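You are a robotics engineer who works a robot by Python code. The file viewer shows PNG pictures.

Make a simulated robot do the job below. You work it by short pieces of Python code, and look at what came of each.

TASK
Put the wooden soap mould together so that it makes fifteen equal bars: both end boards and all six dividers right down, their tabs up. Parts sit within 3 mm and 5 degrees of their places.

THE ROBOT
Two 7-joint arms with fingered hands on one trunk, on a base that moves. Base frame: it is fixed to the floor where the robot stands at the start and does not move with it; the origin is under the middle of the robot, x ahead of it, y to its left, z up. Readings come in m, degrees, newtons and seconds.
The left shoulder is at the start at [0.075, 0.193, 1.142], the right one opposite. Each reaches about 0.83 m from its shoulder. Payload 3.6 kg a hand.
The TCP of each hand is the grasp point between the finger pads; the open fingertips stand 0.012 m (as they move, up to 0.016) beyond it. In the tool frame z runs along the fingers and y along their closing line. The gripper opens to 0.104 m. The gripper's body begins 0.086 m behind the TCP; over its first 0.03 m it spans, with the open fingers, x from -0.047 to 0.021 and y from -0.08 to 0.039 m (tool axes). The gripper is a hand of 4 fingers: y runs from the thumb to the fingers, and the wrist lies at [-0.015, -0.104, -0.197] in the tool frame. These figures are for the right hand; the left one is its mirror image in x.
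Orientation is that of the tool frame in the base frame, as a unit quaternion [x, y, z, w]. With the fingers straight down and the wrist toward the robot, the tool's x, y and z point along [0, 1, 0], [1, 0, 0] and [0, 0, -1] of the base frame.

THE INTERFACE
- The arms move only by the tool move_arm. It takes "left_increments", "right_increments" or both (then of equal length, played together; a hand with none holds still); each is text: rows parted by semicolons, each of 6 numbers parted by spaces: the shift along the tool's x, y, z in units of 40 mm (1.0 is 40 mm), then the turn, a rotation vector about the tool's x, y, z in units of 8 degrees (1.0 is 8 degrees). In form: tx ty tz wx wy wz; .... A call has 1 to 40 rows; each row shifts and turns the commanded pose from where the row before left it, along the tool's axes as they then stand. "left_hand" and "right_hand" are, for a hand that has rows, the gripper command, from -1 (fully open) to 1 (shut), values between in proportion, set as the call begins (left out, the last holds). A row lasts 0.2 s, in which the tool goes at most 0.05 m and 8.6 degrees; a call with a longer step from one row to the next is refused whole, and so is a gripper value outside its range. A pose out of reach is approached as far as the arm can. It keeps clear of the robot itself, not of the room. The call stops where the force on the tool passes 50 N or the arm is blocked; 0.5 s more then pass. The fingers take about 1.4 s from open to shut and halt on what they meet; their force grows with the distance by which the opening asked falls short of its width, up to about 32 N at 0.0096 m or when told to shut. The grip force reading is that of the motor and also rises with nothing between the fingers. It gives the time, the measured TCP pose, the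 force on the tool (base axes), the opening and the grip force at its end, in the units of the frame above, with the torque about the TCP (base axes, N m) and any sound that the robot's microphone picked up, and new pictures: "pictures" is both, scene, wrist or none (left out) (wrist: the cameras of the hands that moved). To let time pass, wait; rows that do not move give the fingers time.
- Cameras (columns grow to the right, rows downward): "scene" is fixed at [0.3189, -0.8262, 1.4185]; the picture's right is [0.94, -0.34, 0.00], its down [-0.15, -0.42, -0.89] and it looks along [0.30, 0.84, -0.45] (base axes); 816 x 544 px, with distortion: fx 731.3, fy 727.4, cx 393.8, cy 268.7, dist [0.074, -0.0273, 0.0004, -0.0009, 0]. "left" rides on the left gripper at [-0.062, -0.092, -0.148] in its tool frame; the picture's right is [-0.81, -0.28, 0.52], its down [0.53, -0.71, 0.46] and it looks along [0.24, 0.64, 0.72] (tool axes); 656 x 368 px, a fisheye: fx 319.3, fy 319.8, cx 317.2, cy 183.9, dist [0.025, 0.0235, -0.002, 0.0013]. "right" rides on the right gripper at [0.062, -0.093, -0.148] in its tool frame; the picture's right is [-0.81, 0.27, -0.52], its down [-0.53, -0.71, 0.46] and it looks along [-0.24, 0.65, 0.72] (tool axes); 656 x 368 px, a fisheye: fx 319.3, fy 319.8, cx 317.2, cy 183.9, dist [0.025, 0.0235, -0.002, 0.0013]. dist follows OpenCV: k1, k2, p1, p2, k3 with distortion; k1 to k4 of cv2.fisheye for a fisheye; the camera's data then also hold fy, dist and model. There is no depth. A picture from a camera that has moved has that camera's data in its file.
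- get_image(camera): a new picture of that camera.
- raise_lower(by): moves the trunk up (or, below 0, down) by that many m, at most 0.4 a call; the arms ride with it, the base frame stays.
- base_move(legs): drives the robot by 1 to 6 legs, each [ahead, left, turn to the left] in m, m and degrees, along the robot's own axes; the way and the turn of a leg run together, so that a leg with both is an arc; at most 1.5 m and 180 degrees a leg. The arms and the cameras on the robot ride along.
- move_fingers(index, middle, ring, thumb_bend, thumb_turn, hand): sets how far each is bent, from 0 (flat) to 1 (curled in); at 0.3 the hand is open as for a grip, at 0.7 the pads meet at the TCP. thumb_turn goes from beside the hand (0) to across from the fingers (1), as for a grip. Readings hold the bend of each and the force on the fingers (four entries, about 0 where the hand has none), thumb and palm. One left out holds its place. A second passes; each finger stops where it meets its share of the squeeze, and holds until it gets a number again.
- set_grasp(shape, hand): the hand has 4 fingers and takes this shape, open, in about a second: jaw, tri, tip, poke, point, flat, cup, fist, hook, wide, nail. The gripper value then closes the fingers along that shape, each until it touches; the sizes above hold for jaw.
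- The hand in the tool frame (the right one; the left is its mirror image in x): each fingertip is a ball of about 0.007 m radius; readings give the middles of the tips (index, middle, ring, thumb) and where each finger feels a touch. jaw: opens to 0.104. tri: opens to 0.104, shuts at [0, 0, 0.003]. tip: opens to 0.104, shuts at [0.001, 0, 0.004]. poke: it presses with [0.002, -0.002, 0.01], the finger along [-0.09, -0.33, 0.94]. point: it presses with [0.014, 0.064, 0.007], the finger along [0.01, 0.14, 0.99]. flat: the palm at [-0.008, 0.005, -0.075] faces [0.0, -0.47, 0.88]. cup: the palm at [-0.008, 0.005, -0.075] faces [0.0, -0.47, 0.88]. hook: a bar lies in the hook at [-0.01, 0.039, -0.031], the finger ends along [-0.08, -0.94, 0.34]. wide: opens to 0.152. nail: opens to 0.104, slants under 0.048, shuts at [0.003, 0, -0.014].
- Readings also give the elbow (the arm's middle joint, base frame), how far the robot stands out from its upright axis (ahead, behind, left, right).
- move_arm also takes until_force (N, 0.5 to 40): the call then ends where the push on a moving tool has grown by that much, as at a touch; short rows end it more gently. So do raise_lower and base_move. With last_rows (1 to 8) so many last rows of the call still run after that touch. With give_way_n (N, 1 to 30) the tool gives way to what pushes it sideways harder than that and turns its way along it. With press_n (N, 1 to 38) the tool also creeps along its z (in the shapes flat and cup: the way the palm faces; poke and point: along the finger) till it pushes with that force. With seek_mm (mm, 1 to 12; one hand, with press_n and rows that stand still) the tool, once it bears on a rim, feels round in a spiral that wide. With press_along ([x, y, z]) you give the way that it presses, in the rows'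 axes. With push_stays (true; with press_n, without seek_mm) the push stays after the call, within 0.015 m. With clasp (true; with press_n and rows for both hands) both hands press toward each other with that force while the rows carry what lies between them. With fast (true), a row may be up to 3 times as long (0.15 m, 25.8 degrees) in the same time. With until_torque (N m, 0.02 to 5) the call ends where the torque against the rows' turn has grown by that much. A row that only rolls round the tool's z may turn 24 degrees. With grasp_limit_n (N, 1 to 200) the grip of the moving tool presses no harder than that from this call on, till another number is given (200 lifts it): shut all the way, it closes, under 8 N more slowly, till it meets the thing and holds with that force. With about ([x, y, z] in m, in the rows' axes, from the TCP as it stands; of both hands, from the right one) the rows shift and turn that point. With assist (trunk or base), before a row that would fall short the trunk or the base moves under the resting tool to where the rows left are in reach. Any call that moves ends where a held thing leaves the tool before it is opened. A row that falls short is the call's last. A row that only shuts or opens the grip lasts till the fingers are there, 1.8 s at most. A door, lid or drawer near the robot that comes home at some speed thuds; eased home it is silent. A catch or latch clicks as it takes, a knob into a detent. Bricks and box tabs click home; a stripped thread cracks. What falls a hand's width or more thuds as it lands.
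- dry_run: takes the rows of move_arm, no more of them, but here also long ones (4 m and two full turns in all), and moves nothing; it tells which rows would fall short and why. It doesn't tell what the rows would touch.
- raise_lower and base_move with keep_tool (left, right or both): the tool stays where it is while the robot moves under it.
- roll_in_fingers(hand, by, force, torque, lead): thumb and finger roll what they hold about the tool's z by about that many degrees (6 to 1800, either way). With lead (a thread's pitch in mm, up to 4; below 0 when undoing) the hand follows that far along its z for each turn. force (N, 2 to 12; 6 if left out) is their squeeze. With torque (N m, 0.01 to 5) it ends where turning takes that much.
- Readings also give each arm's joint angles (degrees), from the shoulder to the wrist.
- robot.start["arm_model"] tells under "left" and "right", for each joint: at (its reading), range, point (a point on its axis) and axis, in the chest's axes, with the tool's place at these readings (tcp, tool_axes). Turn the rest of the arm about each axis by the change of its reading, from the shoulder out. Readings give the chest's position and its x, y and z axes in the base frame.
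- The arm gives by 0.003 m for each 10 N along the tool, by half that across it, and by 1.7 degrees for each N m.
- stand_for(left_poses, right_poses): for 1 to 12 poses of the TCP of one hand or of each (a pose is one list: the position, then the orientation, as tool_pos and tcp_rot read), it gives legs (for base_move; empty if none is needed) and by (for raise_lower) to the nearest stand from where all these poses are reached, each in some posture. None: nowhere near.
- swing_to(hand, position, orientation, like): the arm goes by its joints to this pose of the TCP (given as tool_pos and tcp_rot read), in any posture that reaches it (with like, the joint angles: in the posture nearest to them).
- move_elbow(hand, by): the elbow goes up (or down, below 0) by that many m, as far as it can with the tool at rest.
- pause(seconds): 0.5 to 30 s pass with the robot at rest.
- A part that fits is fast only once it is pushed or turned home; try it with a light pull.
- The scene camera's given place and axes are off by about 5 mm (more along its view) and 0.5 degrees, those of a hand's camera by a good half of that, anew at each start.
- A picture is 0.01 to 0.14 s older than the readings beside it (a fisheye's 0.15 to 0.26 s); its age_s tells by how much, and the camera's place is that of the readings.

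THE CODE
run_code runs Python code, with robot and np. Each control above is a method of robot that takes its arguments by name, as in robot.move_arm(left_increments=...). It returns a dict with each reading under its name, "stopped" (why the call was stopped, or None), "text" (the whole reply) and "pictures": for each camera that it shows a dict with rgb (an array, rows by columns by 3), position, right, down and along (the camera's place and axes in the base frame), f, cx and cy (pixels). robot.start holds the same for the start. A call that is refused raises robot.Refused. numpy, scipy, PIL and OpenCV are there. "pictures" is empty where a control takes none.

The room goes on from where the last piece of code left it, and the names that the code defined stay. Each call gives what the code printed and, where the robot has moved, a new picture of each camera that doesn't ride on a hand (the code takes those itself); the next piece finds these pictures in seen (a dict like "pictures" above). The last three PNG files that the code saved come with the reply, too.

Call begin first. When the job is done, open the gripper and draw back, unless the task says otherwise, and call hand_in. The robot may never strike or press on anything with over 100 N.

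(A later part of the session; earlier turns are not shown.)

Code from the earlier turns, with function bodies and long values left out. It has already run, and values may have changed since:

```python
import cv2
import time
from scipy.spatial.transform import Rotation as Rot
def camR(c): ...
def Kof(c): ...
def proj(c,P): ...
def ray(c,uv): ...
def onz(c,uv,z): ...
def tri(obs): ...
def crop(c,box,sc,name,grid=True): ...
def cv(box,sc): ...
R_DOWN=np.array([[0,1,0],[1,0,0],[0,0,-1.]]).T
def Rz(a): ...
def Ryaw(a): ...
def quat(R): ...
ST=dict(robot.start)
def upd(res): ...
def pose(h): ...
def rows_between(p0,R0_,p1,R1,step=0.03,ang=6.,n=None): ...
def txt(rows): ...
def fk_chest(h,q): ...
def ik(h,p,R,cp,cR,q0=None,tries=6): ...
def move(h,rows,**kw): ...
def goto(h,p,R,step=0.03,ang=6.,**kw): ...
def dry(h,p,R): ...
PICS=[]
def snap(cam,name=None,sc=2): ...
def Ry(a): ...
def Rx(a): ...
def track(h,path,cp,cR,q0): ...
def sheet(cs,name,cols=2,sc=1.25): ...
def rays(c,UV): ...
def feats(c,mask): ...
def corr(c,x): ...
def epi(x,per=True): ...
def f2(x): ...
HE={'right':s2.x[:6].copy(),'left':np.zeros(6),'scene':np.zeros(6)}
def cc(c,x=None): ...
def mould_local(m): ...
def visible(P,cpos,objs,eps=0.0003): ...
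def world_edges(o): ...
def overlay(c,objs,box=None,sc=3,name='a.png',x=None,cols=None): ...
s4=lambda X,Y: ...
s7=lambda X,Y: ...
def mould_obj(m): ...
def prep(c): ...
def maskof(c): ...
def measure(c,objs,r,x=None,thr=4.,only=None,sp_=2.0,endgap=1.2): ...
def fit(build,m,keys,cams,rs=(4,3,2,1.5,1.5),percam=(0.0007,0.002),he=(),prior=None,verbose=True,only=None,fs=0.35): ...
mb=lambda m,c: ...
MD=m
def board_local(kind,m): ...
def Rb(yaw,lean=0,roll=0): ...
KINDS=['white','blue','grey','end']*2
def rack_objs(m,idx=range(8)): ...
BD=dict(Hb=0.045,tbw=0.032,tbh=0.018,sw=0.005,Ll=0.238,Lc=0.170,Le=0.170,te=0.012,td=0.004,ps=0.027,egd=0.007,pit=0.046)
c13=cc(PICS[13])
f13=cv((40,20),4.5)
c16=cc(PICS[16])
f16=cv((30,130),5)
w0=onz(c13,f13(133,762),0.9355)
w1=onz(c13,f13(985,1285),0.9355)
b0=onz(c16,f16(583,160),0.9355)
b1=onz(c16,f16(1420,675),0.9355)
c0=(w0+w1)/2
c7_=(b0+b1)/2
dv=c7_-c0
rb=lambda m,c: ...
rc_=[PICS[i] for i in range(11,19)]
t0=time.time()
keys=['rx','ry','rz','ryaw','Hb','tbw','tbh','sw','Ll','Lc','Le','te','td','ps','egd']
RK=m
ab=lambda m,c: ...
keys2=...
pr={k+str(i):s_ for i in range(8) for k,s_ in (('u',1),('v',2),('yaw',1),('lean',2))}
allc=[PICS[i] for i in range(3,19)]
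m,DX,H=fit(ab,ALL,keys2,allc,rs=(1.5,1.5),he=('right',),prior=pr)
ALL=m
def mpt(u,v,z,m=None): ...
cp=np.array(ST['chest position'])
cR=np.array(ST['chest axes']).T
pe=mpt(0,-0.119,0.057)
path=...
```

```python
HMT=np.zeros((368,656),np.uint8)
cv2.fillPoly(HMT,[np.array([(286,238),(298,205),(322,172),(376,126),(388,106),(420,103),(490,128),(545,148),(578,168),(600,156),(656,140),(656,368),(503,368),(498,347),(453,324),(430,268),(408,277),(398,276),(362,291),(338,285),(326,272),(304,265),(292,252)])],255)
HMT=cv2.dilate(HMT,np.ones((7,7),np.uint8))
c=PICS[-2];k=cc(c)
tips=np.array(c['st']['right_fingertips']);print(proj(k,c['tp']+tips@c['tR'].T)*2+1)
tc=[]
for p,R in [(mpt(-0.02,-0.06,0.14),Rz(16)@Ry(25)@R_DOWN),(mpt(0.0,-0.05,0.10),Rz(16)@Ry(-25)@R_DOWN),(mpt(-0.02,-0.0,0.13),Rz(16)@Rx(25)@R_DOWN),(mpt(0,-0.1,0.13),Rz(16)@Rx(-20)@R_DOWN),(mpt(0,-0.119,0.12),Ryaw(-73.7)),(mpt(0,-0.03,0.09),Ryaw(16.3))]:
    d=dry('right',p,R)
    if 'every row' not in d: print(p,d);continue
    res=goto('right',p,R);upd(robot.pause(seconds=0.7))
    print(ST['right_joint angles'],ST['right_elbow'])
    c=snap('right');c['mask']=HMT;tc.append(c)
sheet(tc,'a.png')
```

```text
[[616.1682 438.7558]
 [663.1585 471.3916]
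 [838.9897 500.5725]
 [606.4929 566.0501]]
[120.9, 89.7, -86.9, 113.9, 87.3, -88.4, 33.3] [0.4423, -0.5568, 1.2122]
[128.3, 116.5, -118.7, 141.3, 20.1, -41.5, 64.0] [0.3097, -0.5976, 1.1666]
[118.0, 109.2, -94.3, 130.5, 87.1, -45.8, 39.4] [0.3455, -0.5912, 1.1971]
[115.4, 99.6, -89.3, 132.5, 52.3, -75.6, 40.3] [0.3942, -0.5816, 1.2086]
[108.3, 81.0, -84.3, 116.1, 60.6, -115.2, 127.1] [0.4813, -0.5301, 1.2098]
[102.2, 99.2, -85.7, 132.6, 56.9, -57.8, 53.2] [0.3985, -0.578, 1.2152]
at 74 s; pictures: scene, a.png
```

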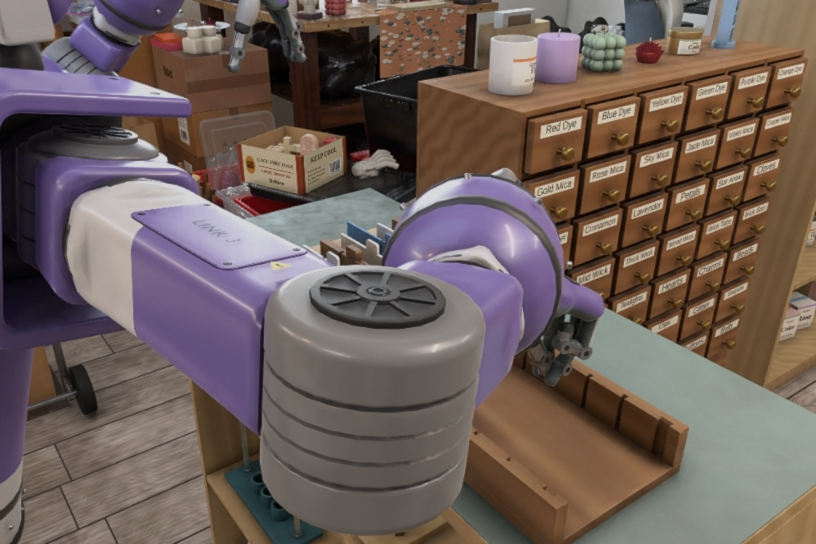

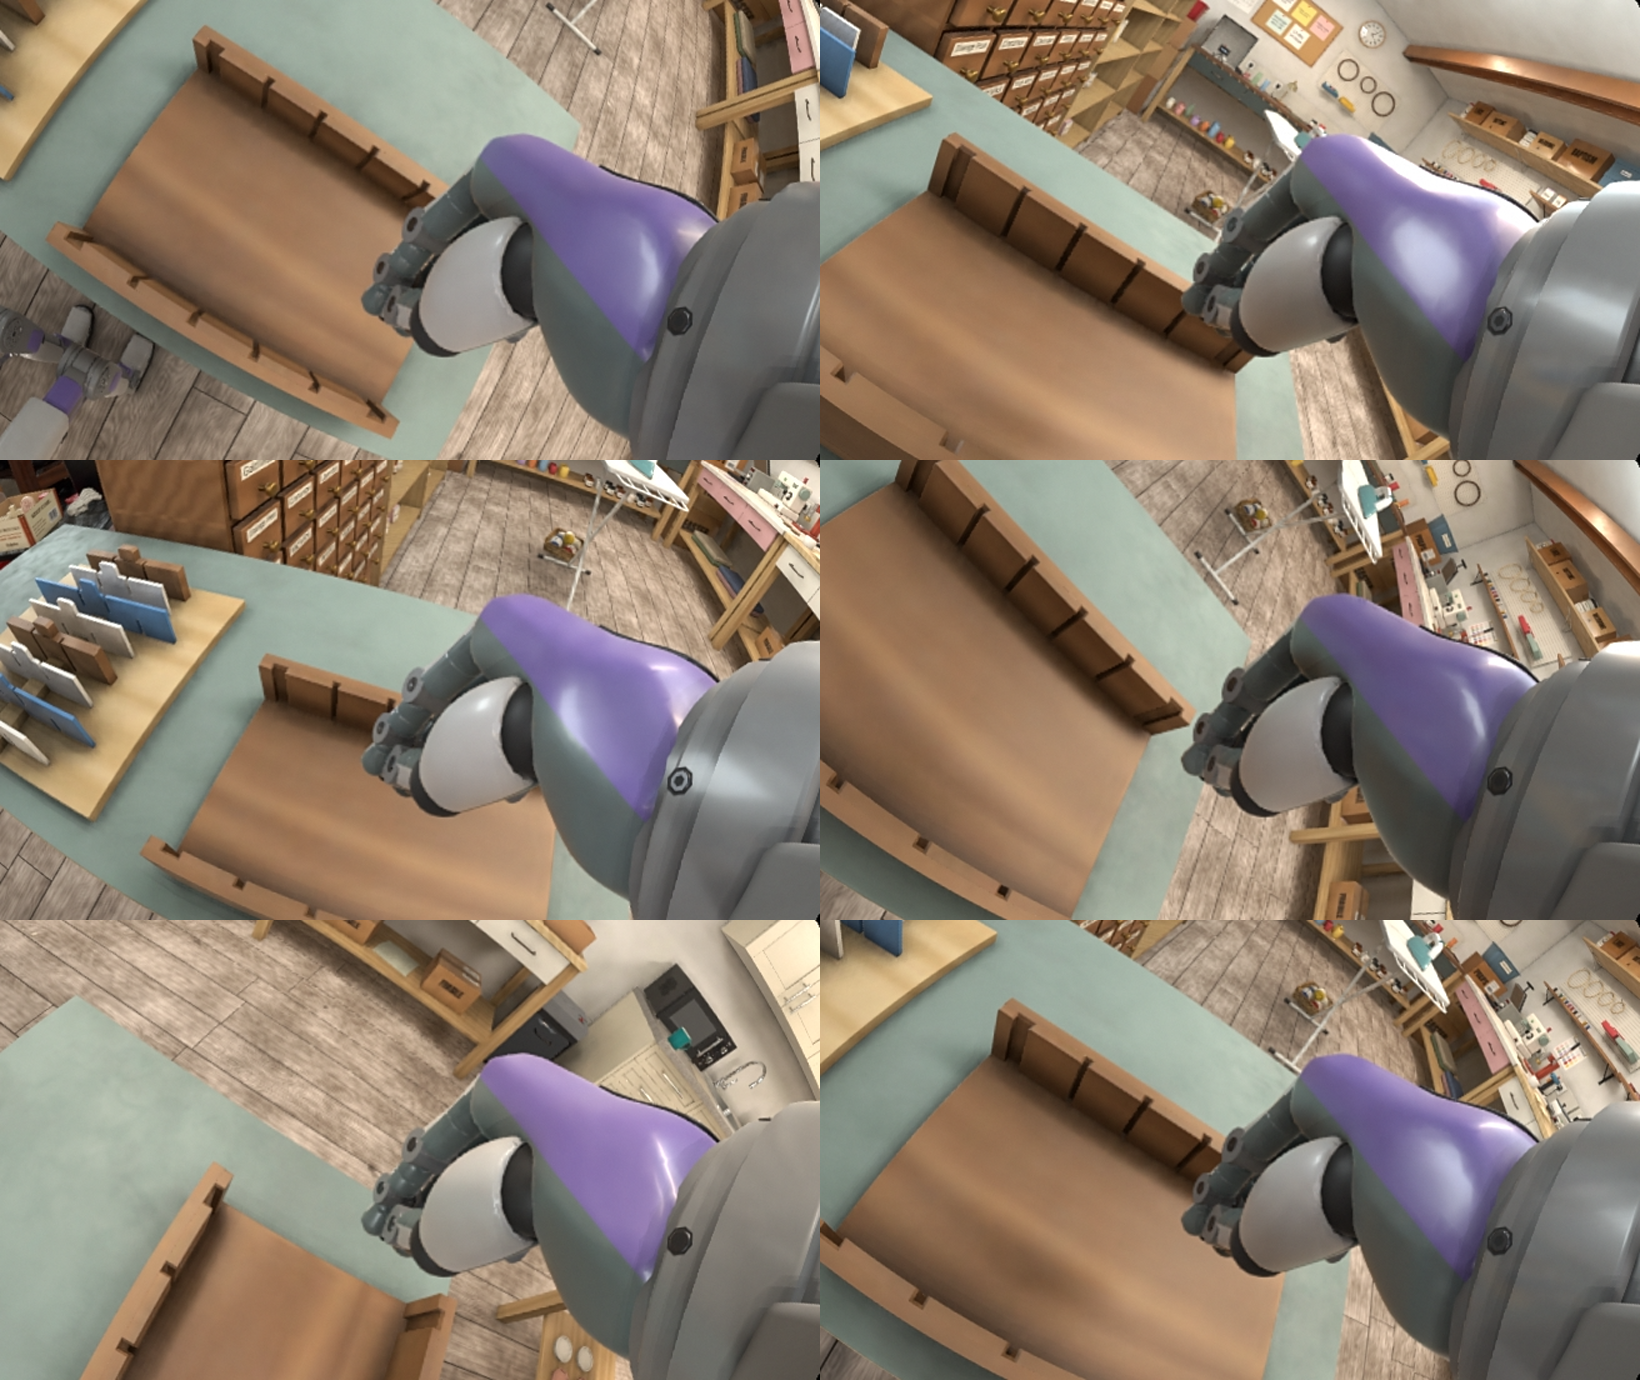

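```python
m,DX,H=fit(ab,ALL,[],tc,rs=(4,3,2,1.5),percam=(0.0015,0.004))
for c,dx in zip(tc,DX): c['dx']=dx;print(c['id'],np.round(dx[:3]*1000,1),np.round(np.degrees(dx[3:]),2))
allc=[PICS[i] for i in range(3,19)]+tc
m,DX,H=fit(ab,ALL,keys2+['tf'],allc,rs=(1.5,1.5),he=('right',),prior=pr)
ALL=m;HE['right']=H['right'].copy()
for c,dx in zip(allc,DX): c['dx']=dx;print(c['id'],np.round(dx[:3]*1000,1),np.round(np.degrees(dx[3:]),2))
res=goto('right',mpt(0,0,0.025),Ryaw(16.3),step=0.015)
print(ST['right_tool_pos'],ST['right_force'],ST['right_fingertips'])
res=goto('right',mpt(0,0,0.004),Ryaw(16.3),step=0.001,until_force=2)
print(res['text'])
```

```text
n [952, 885, 1620, 836, 477, 781] med [0.09, 0.11, 0.15, 0.1, 0.1, 0.11]
21 [-0.6 -1.1 -0.1] [ 0.05 -0.05  0.02]
22 [-1.6  0.5 -0.5] [ 0.01 -0.07  0.03]
23 [-0.4  0.2 -0.2] [ 0.08 -0.06 -0.01]
24 [-1.4 -0.4 -0.9] [-0.08 -0.15 -0.03]
25 [-1.2 -0.6 -0.7] [-0.08 -0.    0.04]
26 [-1.3  0.1  0.3] [-0.05 -0.12 -0.07]
rx=487.00(0.58), ry=68.73(1.00), rz=891.42(0.88), ryaw=17.69(0.29), Hb=44.92(0.10), tbw=28.02(0.09), tbh=16.15(0.05), sw=4.83(0.05), Ll=234.36(0.26), Lc=166.55(0.18), Le=165.41(0.18), te=11.98(0.03), td=4.22(0.02), ps=26.99(0.04), egd=6.81(0.11), W=158.45(0.16), tw=14.99(0.02), L=275.79(0.27), H=44.85(0.09), gd=6.76(0.04), pit=45.96(0.05), gw=4.86(0.04), ev=119.02(0.12), ew=13.03(0.08), x=658.22(0.26), y=-276.59(0.26), z=894.13(0.88), yaw=16.29(0.05), u0=-0.31(0.37), v0=-0.09(0.94), yaw0=-0.03(0.29), lean0=-0.01(0.05), u1=35.06(0.37), v1=-0.07(0.84), yaw1=-0.03(0.29), lean1=0.41(0.05), u2=69.96(0.36), v2=-0.03(0.76), yaw2=-0.04(0.29), lean2=0.19(0.06), u3=104.80(0.36), v3=-0.07(0.71), yaw3=-0.02(0.29), lean3=0.03(0.08), u4=140.07(0.36), v4=0.01(0.71), yaw4=-0.03(0.29), lean4=0.19(0.07), u5=175.08(0.36), v5=0.10(0.76), yaw5=-0.01(0.29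), lean5=0.16(0.09), u6=210.13(0.37), v6=0.09(0.84), yaw6=-0.01(0.29), lean6=0.16(0.10), u7=244.87(0.38), v7=0.06(0.94), yaw7=-0.00(0.29), lean7=0.05(0.14), tf=12.37(0.18)
n [1556, 1100, 948, 1356, 1616, 1406, 1312, 1140, 1905, 2626, 2296, 2156, 2028, 1432, 1977, 2264, 951, 884, 1622, 839, 475, 782] med [0.13, 0.11, 0.1, 0.18, 0.19, 0.2, 0.16, 0.14, 0.17, 0.12, 0.13, 0.15, 0.13, 0.12, 0.13, 0.12, 0.09, 0.11, 0.15, 0.1, 0.1, 0.11]
right [ 0.9108 -2.7645  2.3761] [-0.1287 -0.0208  0.2631]
3 [ 0.3 -0.2  0.3] [-0.01  0.05  0.06]
4 [ 0.4  0.8 -1. ] [ 0.03 -0.04 -0.03]
5 [0.5 0.1 1.5] [ 0.03 -0.05  0.04]
6 [ 1.4 -0.3 -1.5] [-0.03  0.07 -0.04]
7 [ 0.6 -0.3 -1. ] [-0.08  0.04 -0.02]
8 [ 1.1 -0.6  0. ] [ 0.07  0.01 -0.05]
9 [-0.1 -0.8  0.1] [-0.01  0.06  0.06]
10 [ 0.2 -0.3  0.1] [-0.05  0.07  0.05]
11 [-0.2  0.6  0.1] [-0.05  0.05  0.09]
12 [0.2 0.6 0.5] [-0.01  0.03 -0.08]
13 [-0.1  0.5  0.1] [ 0.04 -0.01  0.03]
14 [ 0.3 -0.2  0.4] [ 0.04 -0.03  0.07]
15 [-0.3  0.  -0.3] [ 0.01  0.06 -0.09]
16 [-0.   0.   1.1] [0.03 0.03 0.02]
17 [-0.8  0.2  0.1] [ 0.04 -0.04 -0.01]
18 [-0.4  0.1 -0.1] [-0.05 -0.   -0.1 ]
21 [-0.3 -0.3 -0.2] [ 0.04 -0.03  0.01]
22 [-0.8  0.2  0.1] [ 0.02 -0.05  0.03]
23 [-0.4 -0.1 -0.2] [ 0.06 -0.04 -0.01]
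24 [-0.5  0.3 -0.4] [-0.05 -0.11 -0.02]
25 [-0.3 -0.6 -0.1] [-0.02  0.02  0.07]
26 [-0.8  0.4  0.4] [-0.05 -0.1  -0.08]
[0.6574, -0.2761, 0.9193] [0.0, 0.5, -0.3] [[0.0072, 0.0018, 0.0032], [-0.0102, 0.0003, 0.0023], [-0.0256, -0.004, -0.0657], [-0.0001, 0.0048, 0.0001]]
STOPPED: stopped in row 17 (right hand): the force on the tool changed by as much as was asked; the commanded pose now lies on the row's line, as far along as the tool got
clock: 79.2
left_tool_pos: [0.5191, 0.292, 1.1895]
left_tcp_rot: [0.535, 0.845, 0.001, 0.0]
left_force: [-0.6, -0.3, -0.1]
left_moment: [-0.01, 0.03, -0.01]
left_width: 0.1038
left_gripper_force: 0.1
left_shape: jaw
left_bend: [0.3, 0.3, 0.3, 0.3, 0.97]
left_finger forces: [0.1, 0.0, 0.1, 0.0, 0.0, 0.0]
left_fingertips: [[-0.0062, 0.0588, 0.0032], [0.0107, 0.0587, 0.0043], [0.0279, 0.0596, -0.0006], [0.0001, -0.0588, 0.0019]]
left_joint angles: [98.2, 42.1, -30.3, 107.5, 57.3, -114.4, 37.9]
left_elbow: [0.2479, 0.3385, 1.168]
right_tool_pos: [0.6593, -0.2756, 0.9056]
right_tcp_rot: [0.599, 0.8, 0.002, 0.0]
right_force: [0.0, 0.1, 0.7]
right_moment: [0.01, -0.02, -0.04]
right_width: 0.0
right_gripper_force: 31.8
right_shape: tri
right_bend: [0.71, 0.72, 1.0, 0.74, 1.0]
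right_finger forces: [0.0, 0.1, 0.0, 0.0, 0.1, 0.0]
right_fingertips: [[0.0072, 0.0018, 0.0032], [-0.0102, 0.0003, 0.0023], [-0.0256, -0.004, -0.0657], [-0.0001, 0.0048, 0.0001]]
right_joint angles: [93.4, 91.2, -93.1, 131.2, 37.5, -52.6, 69.3]
right_elbow: [0.4325, -0.5604, 1.2005]
right joints allow a turn about the tool's z of: [110.0, -30.0]
trunk travel left (down, up): [-0.44, 0.096]
robot x, y, heading: [0.1444, -0.1427, 25.2]
stands out: [0.598, 0.26, 0.469, 0.571]
chest position: [0.1833, -0.1209, 1.2184]
chest axes: [[0.8234, 0.3893, -0.4127], [-0.4275, 0.904, -0.0001], [0.3731, 0.1765, 0.9108]]
stopped in row 17 (right hand): the force on the tool changed by as much as was asked; the commanded pose now lies on the row's line, as far along as the tool got
at 79 s; pictures: scene
```

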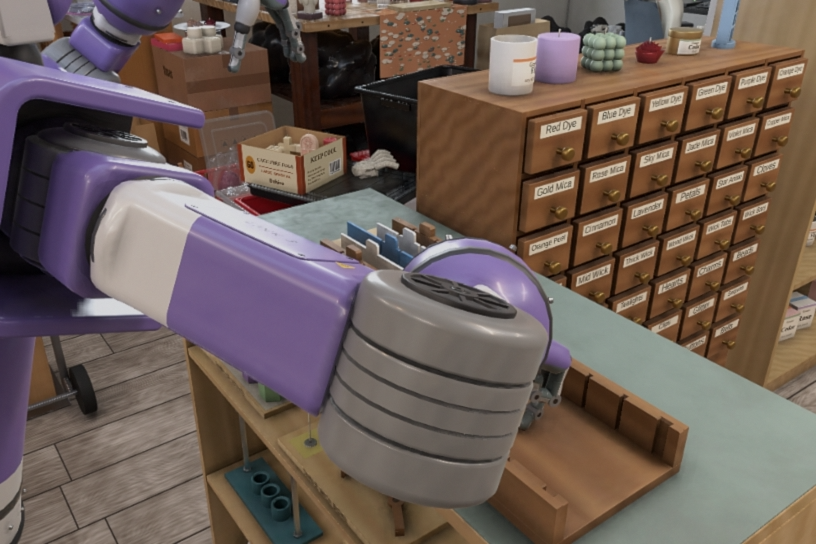

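```python
cm=[]
for c in allc:
    R=c['tR'];cm.append(np.r_[R.T@(c['position']-c['tp']),Rot.from_matrix(R.T@camR(c).T).as_rotvec()])
cm=np.array(cm);print(cm.mean(0),cm.std(0))
MP=cm[:,:3].mean(0);MR=Rot.from_rotvec(cm[:,3:]).mean().as_matrix()
def toolpose(c,x=None):
    # true tool pose implied by the (corrected) camera pose
    k=cc(c,x);Rc=camR(k).T
    Rm=MR@Rot.from_rotvec(HE['right'][3:]).as_matrix();pm=MP+MR@HE['right'][:3]
    R=Rc@Rm.T;return k['position']-R@pm,R
def step(h,dw=(0,0,0),rw=(0,0,0),n=1,hold=0,**kw):
    # shift (base axes, m) and turn (base axes rotvec, degrees), relative to the commanded pose
    p,R=pose(h)
    rows=rows_between(p,R,p+np.array(dw,float),Rot.from_rotvec(np.radians(rw)).as_matrix()@R,n=n)
    return move(h,rows+[np.zeros(6)]*hold,**kw)
def loc(c):
    m_,DX,_=fit(lambda m,c:[mould_obj(m)],ALL,[],[c],rs=(3,2,1.5),percam=(0.003,0.004),verbose=False);c['dx']=DX[0]
    return toolpose(c)
def inm(p): return Rz(ALL['yaw']).T@(p-mpt(0,0,0))*1000
step('right',(0,0,0.09),n=5)
goto('right',mpt(0,0.069,0.11),Ryaw(106.3))
Rm_=Rz(ALL['yaw']);cum=np.zeros(3);base=None
for dm in [(0,0,0),(0,0,-8),(0,.5,0),(0,.5,0),(0,-.5,0),(0,-.5,0),(.5,0,0),(-.5,0,0),(0,0,-5),(0,0,-10),(0,0,-10),(0,0,-10),(0,0,-10),(0,0,45)]:
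    step('right',Rm_@np.array(dm)/1000,n=max(1,int(np.linalg.norm(dm)/4)),hold=2);cum+=dm
    c=snap('right');c['mask']=HMT;p,R=loc(c)
    print(cum,'read',np.round(inm(c['tp'])-cum,2),'vis',np.round(inm(p)-cum,2),np.round(np.degrees(Rot.from_matrix(R@Ryaw(106.3).T).as_rotvec()),2),np.round(np.degrees(Rot.from_matrix(c['tR']@Ryaw(106.3).T).as_rotvec()),2),ST['chest position'][2])
```

```text
[ 0.0627 -0.0927 -0.1481 -0.5826  0.8424  2.4867] [0.0011 0.001  0.0008 0.0019 0.002  0.0016]
[0. 0. 0.] read [ -0.05  69.08 111.27] vis [ -0.53  71.4  111.37] [-0.21  0.12 -0.16] [-0.13  0.1  -0.09] 1.2197
[ 0.  0. -8.] read [ -0.77  71.58 111.07] vis [ -0.9   71.24 111.76] [-0.21  0.16 -0.14] [-0.13  0.1  -0.09] 1.2197
[ 0.   0.5 -8. ] read [ -0.8   70.99 111.27] vis [ -0.95  70.68 111.01] [-0.22  0.1  -0.17] [-0.13  0.1  -0.2 ] 1.2197
[ 0.  1. -8.] read [ -1.02  70.45 110.67] vis [ -0.34  71.02 110.98] [-0.2   0.1  -0.18] [-0.13  0.1  -0.2 ] 1.2197
[ 0.   0.5 -8. ] read [ -1.02  70.95 110.67] vis [ -0.34  71.48 111.04] [-0.19  0.09 -0.17] [-0.13  0.1  -0.2 ] 1.2197
[ 0.  0. -8.] read [  0.2   68.49 111.57] vis [ -0.06  70.66 111.12] [-0.23  0.13 -0.17] [-0.11 -0.02 -0.09] 1.2197
[ 0.5  0.  -8. ] read [ -0.37  68.61 111.57] vis [ -0.61  70.48 111.06] [-0.2   0.13 -0.18] [-0.13  0.1  -0.32] 1.2197
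[ 0.  0. -8.] read [  0.13  68.61 111.57] vis [ -0.09  70.56 111.07] [-0.2   0.14 -0.17] [-0.11 -0.02 -0.2 ] 1.2197
[  0.   0. -13.] read [ -1.11  70.43 111.17] vis [ -0.6   71.3  112.09] [-0.19  0.11 -0.19] [-0.11 -0.02 -0.2 ] 1.2197
[  0.   0. -23.] read [  0.09  69.56 110.77] vis [ -0.41  70.99 111.13] [-0.3   0.18 -0.16] [-0.15  0.21 -0.09] 1.2197
[  0.   0. -33.] read [ -0.14  69.83 110.17] vis [ -0.45  71.   110.61] [-0.23  0.24 -0.14] [-0.15  0.21 -0.09] 1.2197
[  0.   0. -43.] read [ -0.49  70.77 111.37] vis [ -0.48  71.07 110.8 ] [-0.18  0.23 -0.21] [ 0.   0.  -0.2] 1.2197
[  0.   0. -53.] read [ -0.71  68.96 109.07] vis [ -0.47  70.89 110.2 ] [-0.19  0.23 -0.15] [-0.13  0.1  -0.2 ] 1.2197
[ 0.  0. -8.] read [ -0.21  69.23 110.87] vis [ -0.84  70.98 110.67] [-0.22  0.13 -0.17] [-0.11 -0.02 -0.2 ] 1.2197
at 97 s; pictures: scene
```

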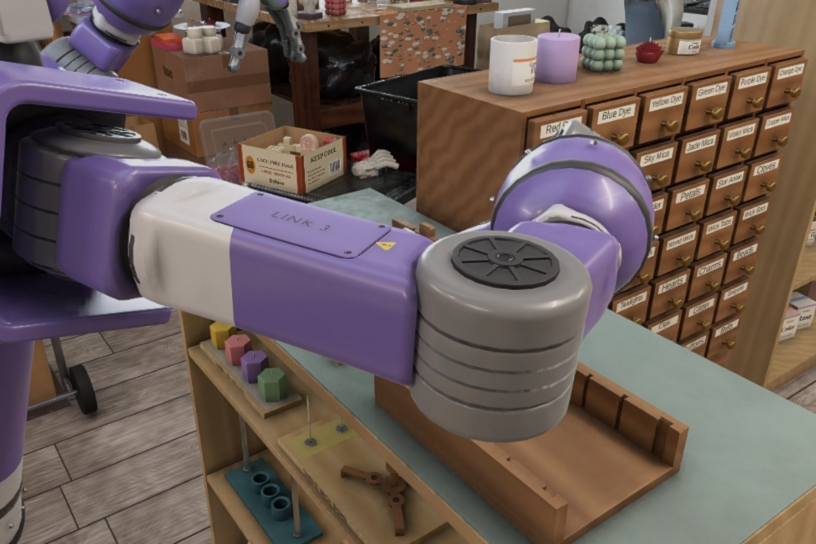

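```python
def rpt(i,dz=0,du=0,dv=0):
    m=ALL;return np.array([m['rx'],m['ry'],m['rz']])+Rz(m['ryaw'])@np.array([m['u%d'%i]+du,m['v%d'%i]+dv,dz])
RY=ALL['ryaw']
step('right',(0,0,0.02))
goto('right',rpt(7,0.12,0,-0.1),Ryaw(RY),right_hand=0.62)
goto('right',rpt(7,0.085),Ryaw(RY));upd(robot.pause(seconds=0.5))
print(ST['right_width'],ST['right_fingertips'],ST['right_joint angles'],ST['right_elbow'])
sc_=snap('scene');uv=proj(sc_,ST['right_tool_pos'])[0];print(uv)
crop(sc_,(int(uv[0])-90,int(uv[1])-110,int(uv[0])+70,int(uv[1])+70),6,'a.png')
snap('left','b.png');snap('right','c.png')
```

```text
0.0202 [[0.0082, 0.017, 0.004], [-0.0083, 0.017, 0.0034], [-0.0252, -0.0067, -0.0546], [-0.0002, -0.0175, 0.0031]] [107.6, 12.5, -84.6, 74.4, 47.0, -78.8, 72.1] [0.5757, -0.1904, 1.1671]
[428.1672 219.7544]
at 103 s; pictures: scene, a.png, b.png, c.png
```

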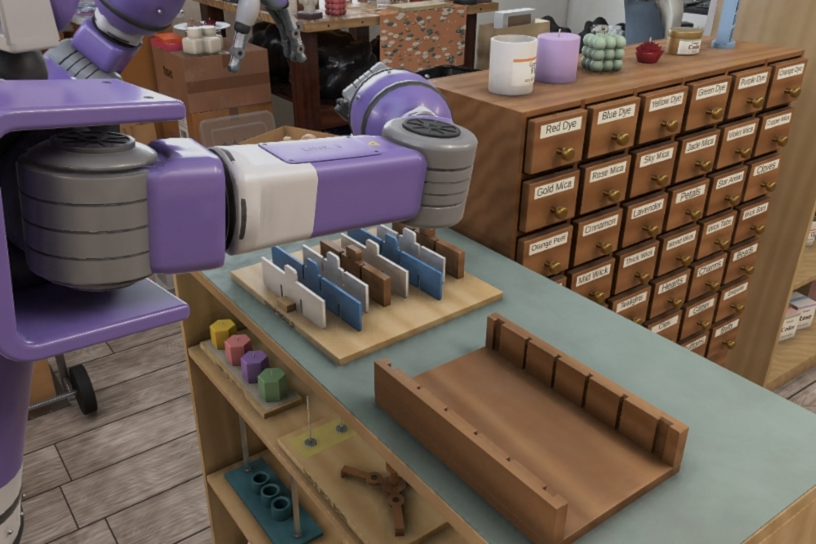

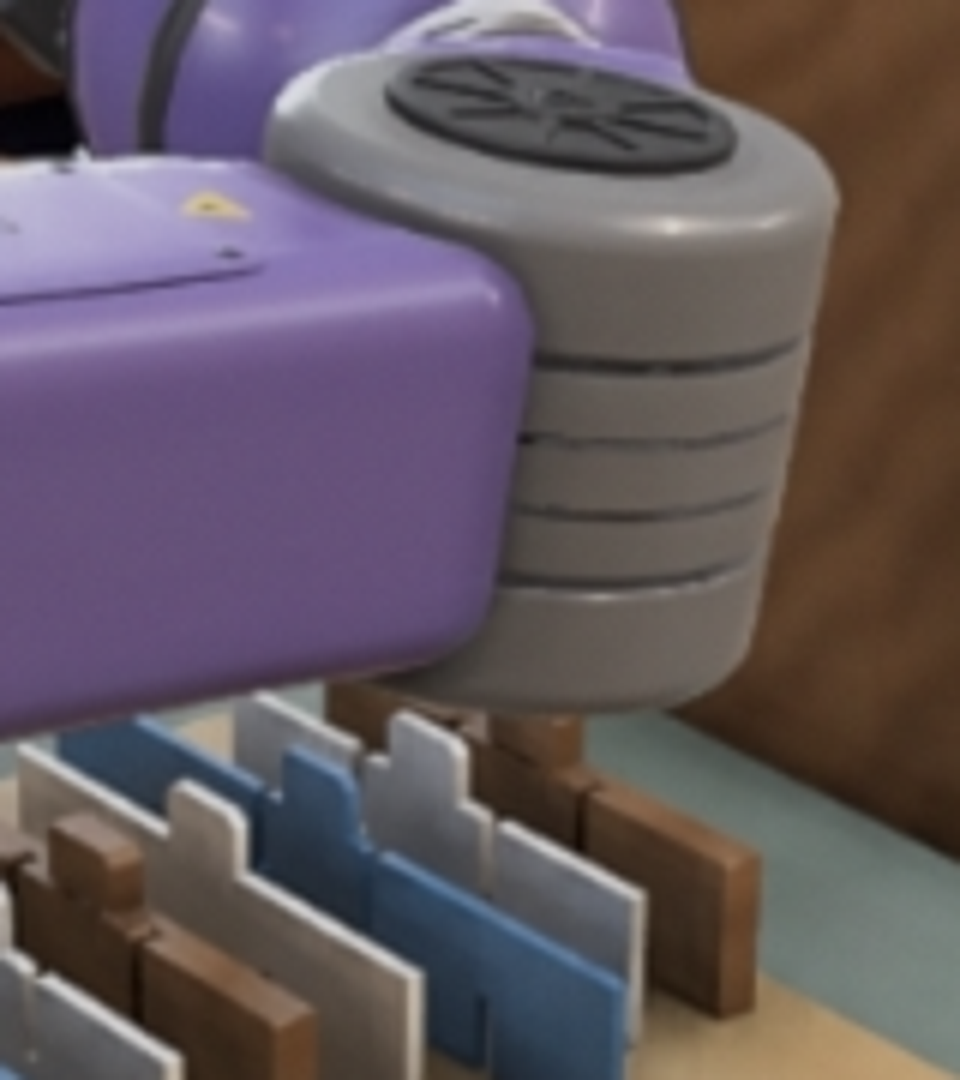

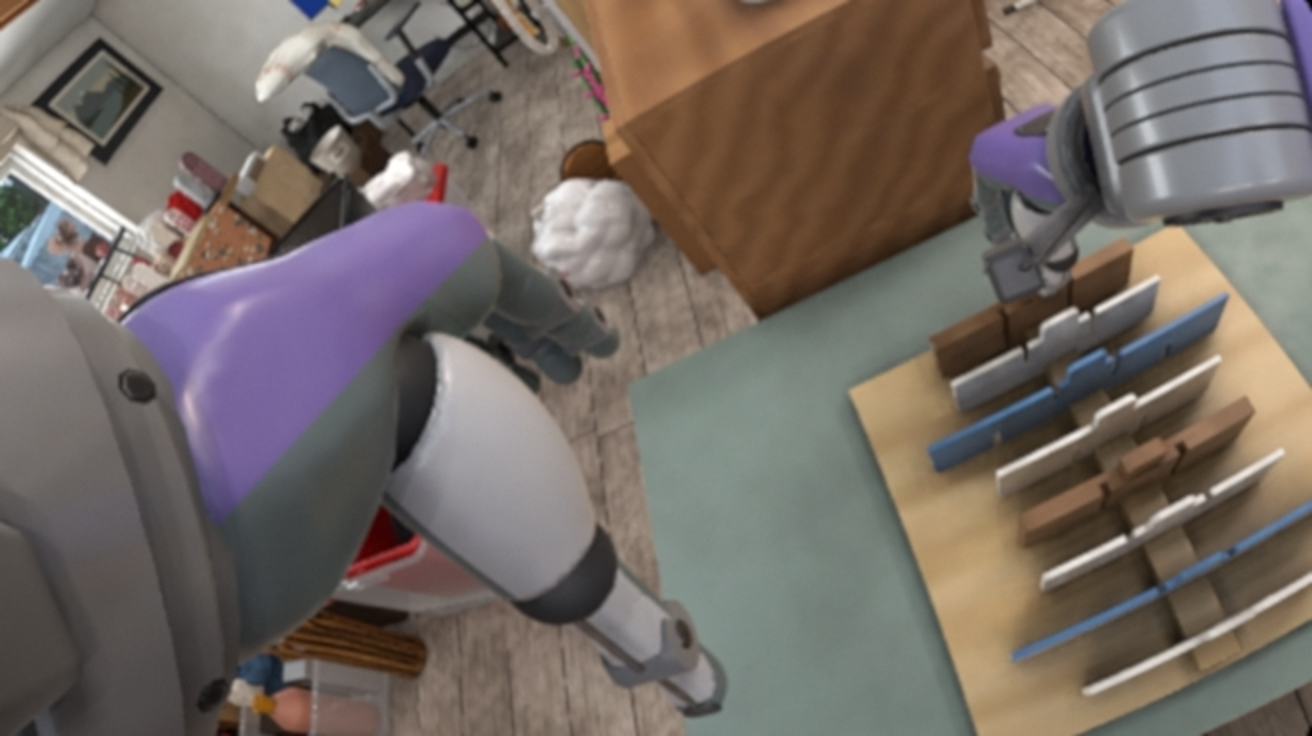

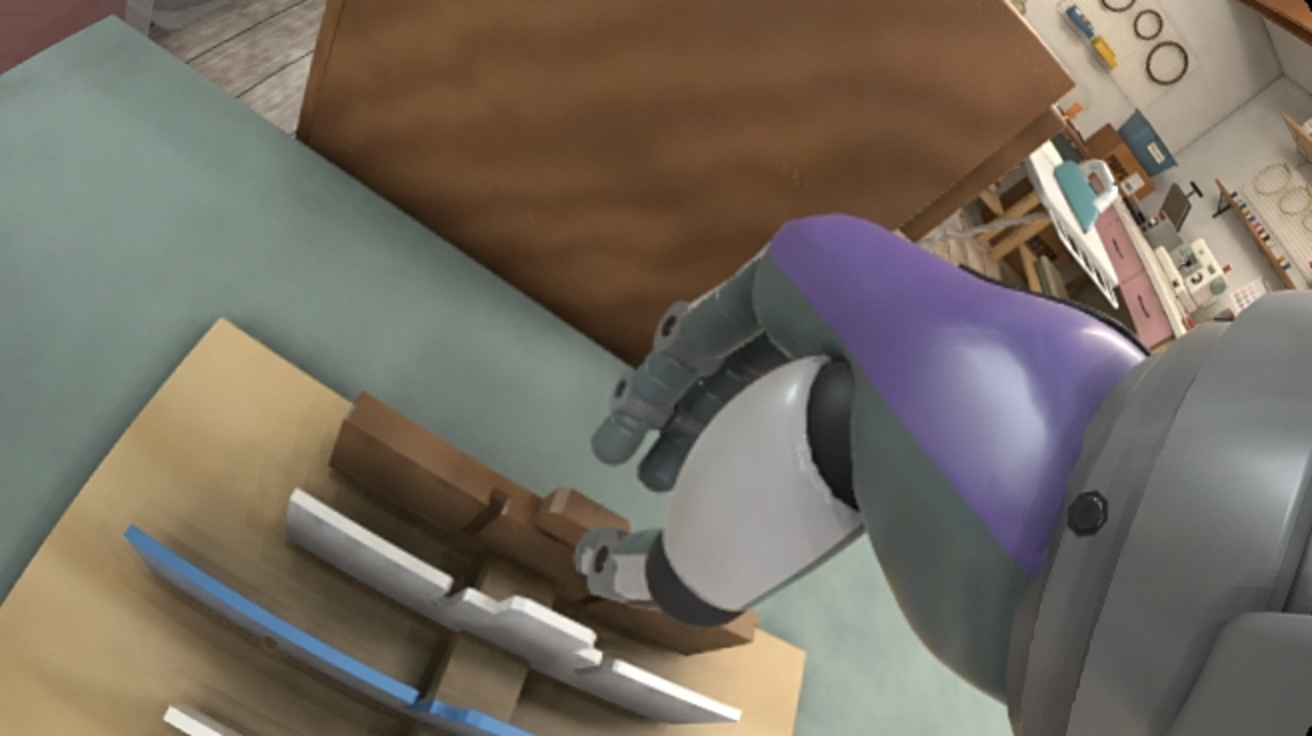

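```python
HMO=HMT.copy()
cv2.fillPoly(HMO,[np.array([(290,222),(300,188),(328,150),(376,124),(430,260),(372,318),(345,322),(322,310),(292,305),(283,283),(290,262),(325,258),(315,240),(296,237)])],255)
HMO=cv2.dilate(HMO,np.ones((3,3),np.uint8))
INRACK=set(range(8));PL={};HELD=None
def rotd(R): return np.degrees(Rot.from_matrix(R).as_rotvec())
def rackloc():
    c=snap('right');c['mask']=HMO;idx=sorted(INRACK)
    m_,DX,_=fit(lambda m,c:rack_objs(m,idx),ALL,[],[c],rs=(3,2,1.5),percam=(0.0015,0.003),verbose=False);c['dx']=DX[0]
    return c,toolpose(c)
def rack_align(i,dz,n=2):
    for k in range(n):
        c,(p,R)=rackloc();e=rpt(i,dz)-p;er=rotd(Ryaw(RY)@R.T)
        print('rack err',np.round(Rz(RY).T@e*1000,1),np.round(er,2))
        if np.linalg.norm(e)<0.0006 and np.abs(er).max()<0.3: break
        step('right',e,er,hold=1)
    return c
c=rack_align(7,0.075,3)
res=step('right',(0,0,-0.019),n=10,until_force=2.5)
upd(robot.pause(seconds=0.5))
c,(p,R)=rackloc();print(Rz(RY).T@(p-rpt(7))*1000,ST['right_force'],ST['right_finger forces'])
overlay(c,rack_objs(ALL),(40,130,440,368),4,'a.png');
```

```text
rack err [-0.1  0.1 -8.4] [-0.04  0.18 -0.04]
rack err [-0.2  0.3 -5.3] [-0.09  0.06 -0.06]
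rack err [-0.4  0.2  4.6] [-0.08  0.02  0.1 ]
[ 0.0136  0.7523 55.7332] [0.3, -0.2, 0.1] [0.0, 0.0, 0.0, 0.0, 0.0, 0.0]
at 107 s; pictures: scene, a.png
```

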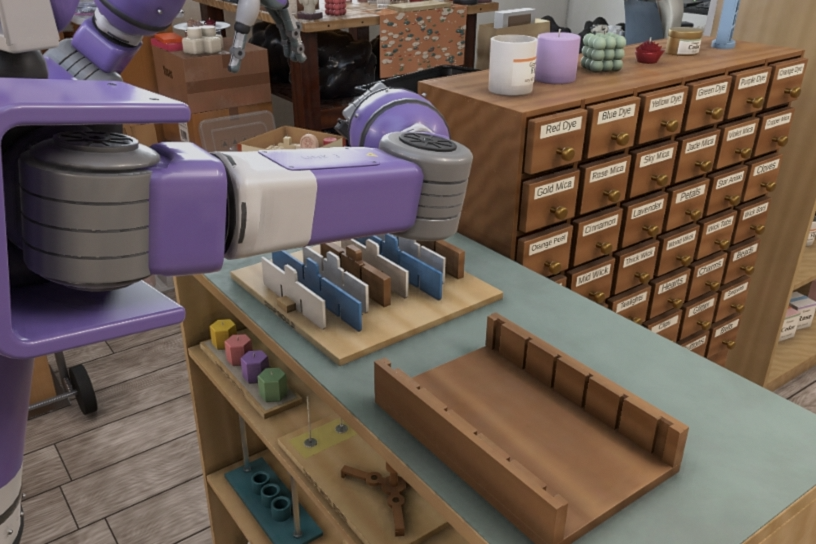

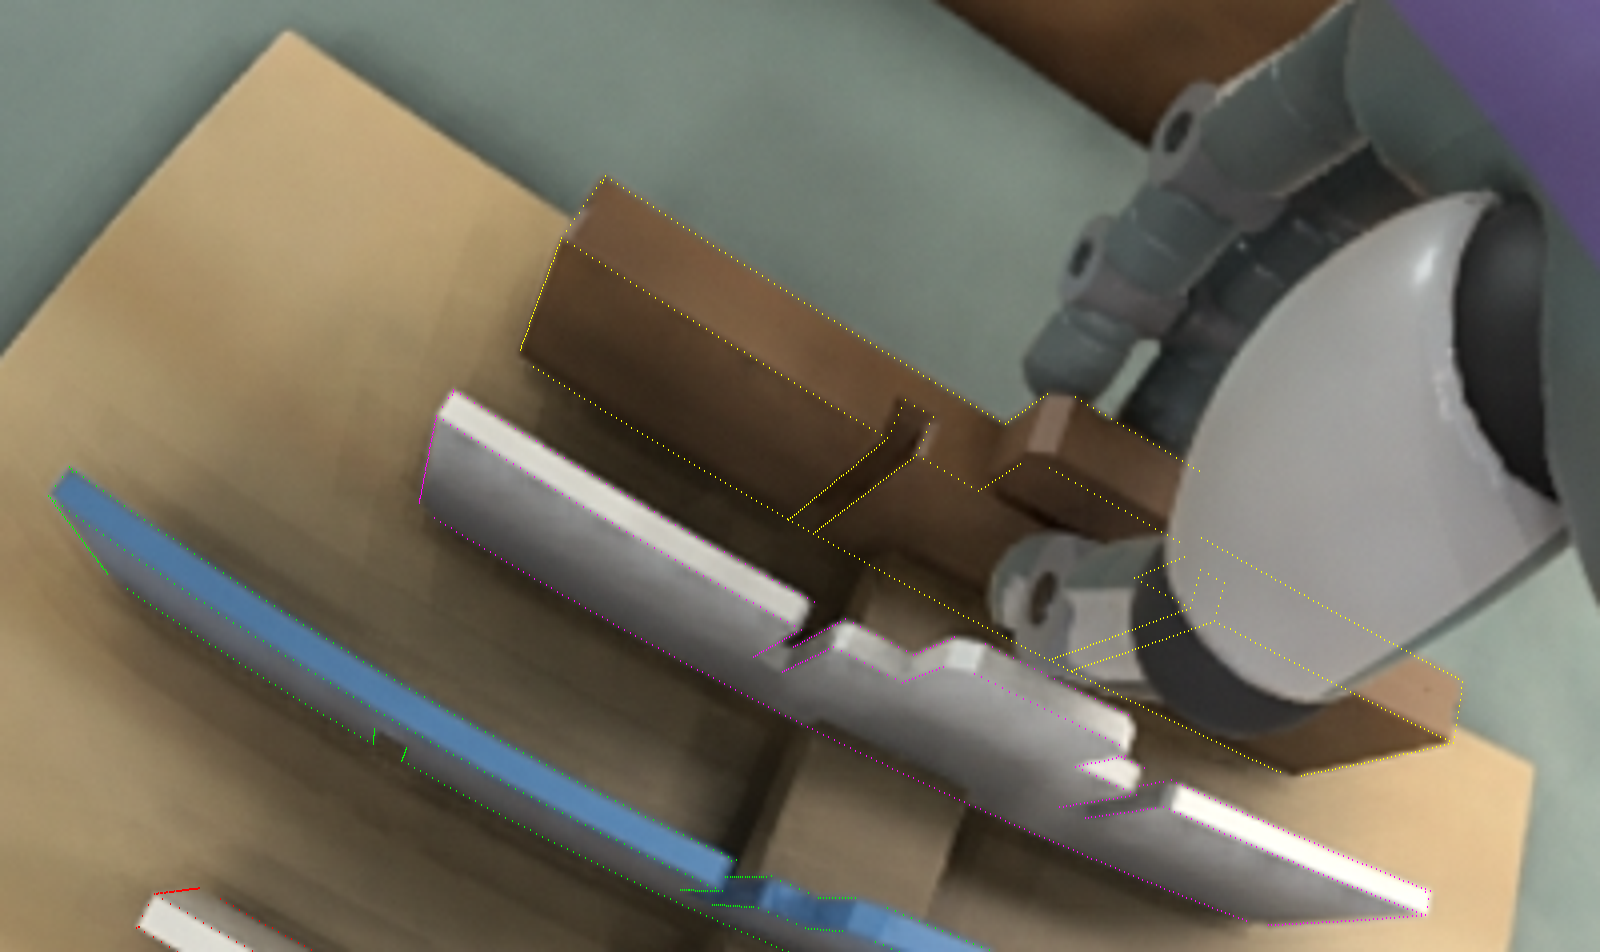

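```python
def settle(): upd(robot.pause(seconds=0.6))
def show(h='right'): print('pos',ST[h+'_tool_pos'],'F',ST[h+'_force'],'M',ST[h+'_moment'],'w',ST[h+'_width'],'gf',ST[h+'_gripper_force'],'ff',ST[h+'_finger forces'],'tips',ST[h+'_fingertips'])
show()
res=move('right',[np.zeros(6)]*5,right_hand=1.0);settle();show()
c=snap('right');crop(c,(40,130,440,368),3,'a.png')
res=step('right',(0,0,0.02),n=8,until_force=6);settle();show()
c=snap('right');crop(c,(40,130,440,368),3,'b.png')
```

```text
pos [0.7201, 0.1431, 0.9467] F [0.3, -0.2, 0.1] M [-0.01, 0.0, 0.0] w 0.0202 gf 0.1 ff [0.0, 0.0, 0.0, 0.0, 0.0, 0.0] tips [[0.0082, 0.017, 0.004], [-0.0083, 0.017, 0.0034], [-0.0252, -0.0067, -0.0546], [-0.0002, -0.0175, 0.0031]]
pos [0.7208, 0.1429, 0.9465] F [1.9, -0.6, -0.1] M [0.03, -0.08, -0.04] w 0.0027 gf 32.4 ff [18.0, 14.1, 0.0, 0.1, 30.1, 0.0] tips [[0.0094, 0.0071, 0.0037], [-0.0085, 0.0081, 0.0024], [-0.0245, -0.0052, -0.0655], [0.0005, -0.0108, 0.0023]]
pos [0.7197, 0.1436, 0.9675] F [0.6, 0.4, -0.1] M [-0.02, 0.0, 0.0] w 0.002 gf 32.6 ff [15.7, 13.7, 0.0, 0.0, 29.4, 0.0] tips [[0.0068, 0.0082, 0.0046], [-0.0097, 0.0082, 0.0044], [-0.0245, -0.0052, -0.0655], [0.0014, -0.01, 0.0018]]
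at 113 s; pictures: scene, a.png, b.png
```

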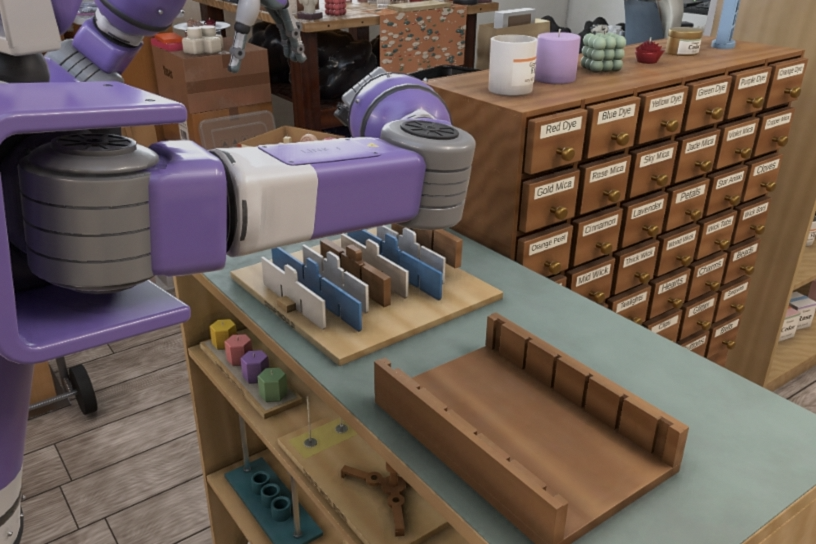

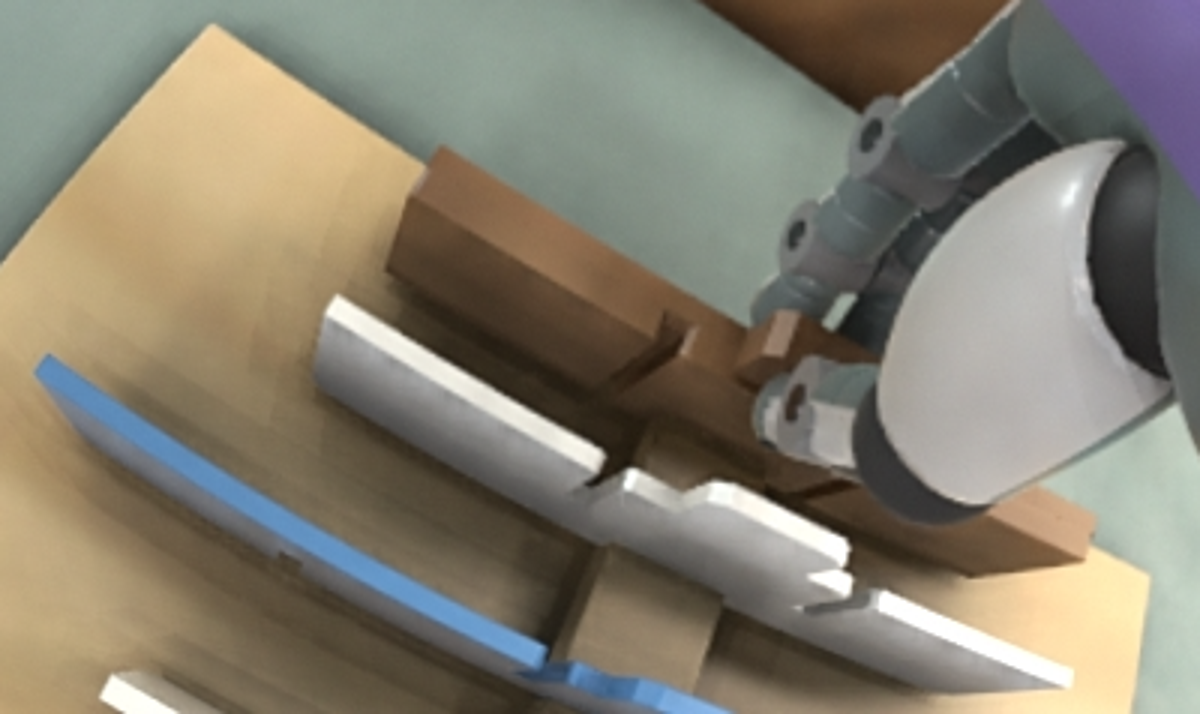

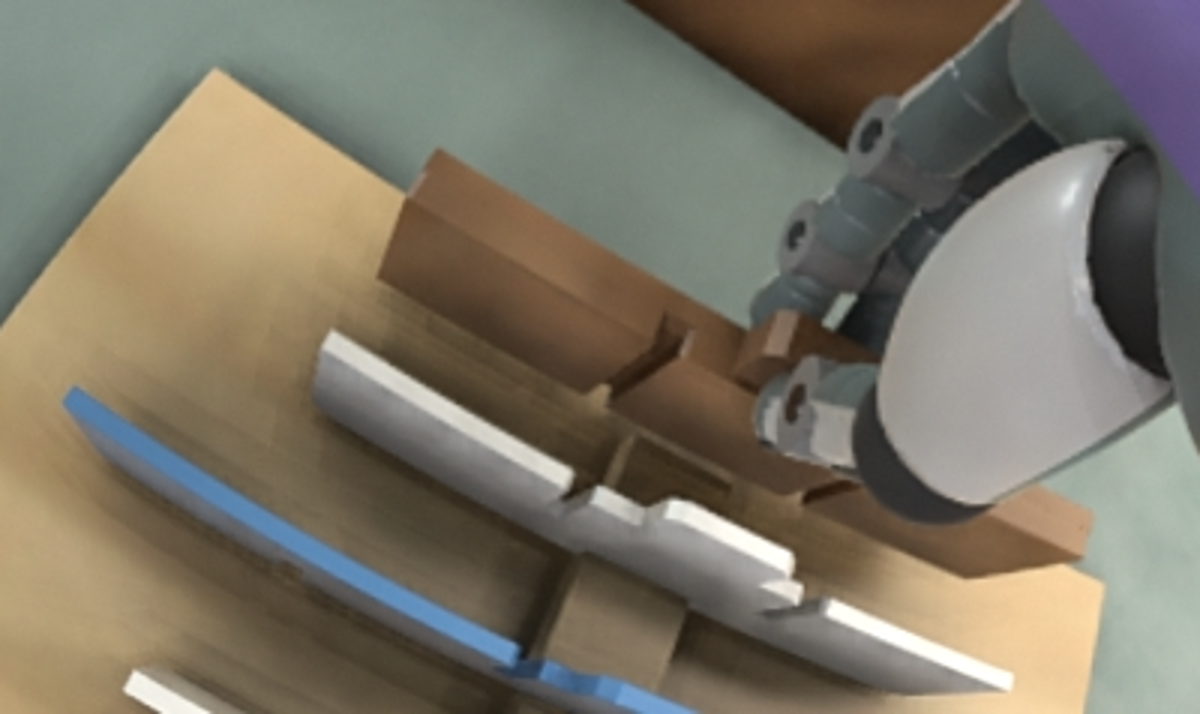

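```python
HMH=np.zeros((368,656),np.uint8)
cv2.fillPoly(HMH,[np.array([(288,230),(298,200),(322,165),(376,124),(388,106),(420,103),(490,128),(545,148),(578,168),(600,156),(656,140),(656,368),(503,368),(498,347),(453,324),(430,268),(408,277),(398,282),(370,300),(350,307),(334,300),(322,289),(298,283),(288,272),(292,257),(306,247),(330,246),(320,236),(300,234),(290,240)])],255)
HMH=cv2.dilate(HMH,np.ones((5,5),np.uint8))
TB=np.diag([-1.,1,-1])   # board axes in tool axes
HK=['hx','hy','hz','hyaw','hlean','hroll']
def held_obj(h,kind,tp,tR): return board_local(kind,ALL)+(tp+tR@np.array([h['hx'],h['hy'],h['hz']]),tR@TB@Rz(h['hyaw'])@Rx(h['hlean'])@Ry(h['hroll']))
def placed_obj(i,q,m=None):
    m=m or ALL
    return board_local(KINDS[i],ALL)+(mpt(q['u'],q['v'],q['z'],m),Rb(m['yaw']+q['yaw'],q['lean'],q['roll']))
def static_objs(m=None): return [mould_obj(m or ALL)]+[placed_obj(i,q,m) for i,q in PL.items()]
def fit_held(c,rs=(3,2,1.5,1.5),verbose=False):
    global HP
    tp,tR=toolpose(c)
    HP,_,_=fit(lambda m,c_:[held_obj(m,KINDS[HELD],tp,tR)],HP,HK,[c],rs=rs,percam=None,verbose=verbose,prior=dict(hx=3,hy=3,hz=3,hyaw=3,hlean=5,hroll=3))
    return held_obj(HP,KINDS[HELD],tp,tR)
def hps(): return ' '.join('%s=%.2f'%(k,HP[k]*(1000 if len(k)==2 else 1)) for k in HK)
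HELD=7;INRACK.discard(7);HP=dict(hx=0,hy=-0.001,hz=0.056,hyaw=0,hlean=0,hroll=0)
step('right',(0,0,0.065),n=6);settle()
c=snap('right');c['mask']=HMH
o=fit_held(c,rs=(5,4,3,2,1.5,1.5),verbose=True)
overlay(c,[o],(120,140,440,368),5,'a.png');
```

```text
hx=0.13(0.10), hy=-5.81(0.10), hz=55.46(0.22), hyaw=-2.46(0.09), hlean=-3.72(0.12), hroll=0.49(0.15)
n [362] med [0.13]
at 115 s; pictures: scene, a.png
```

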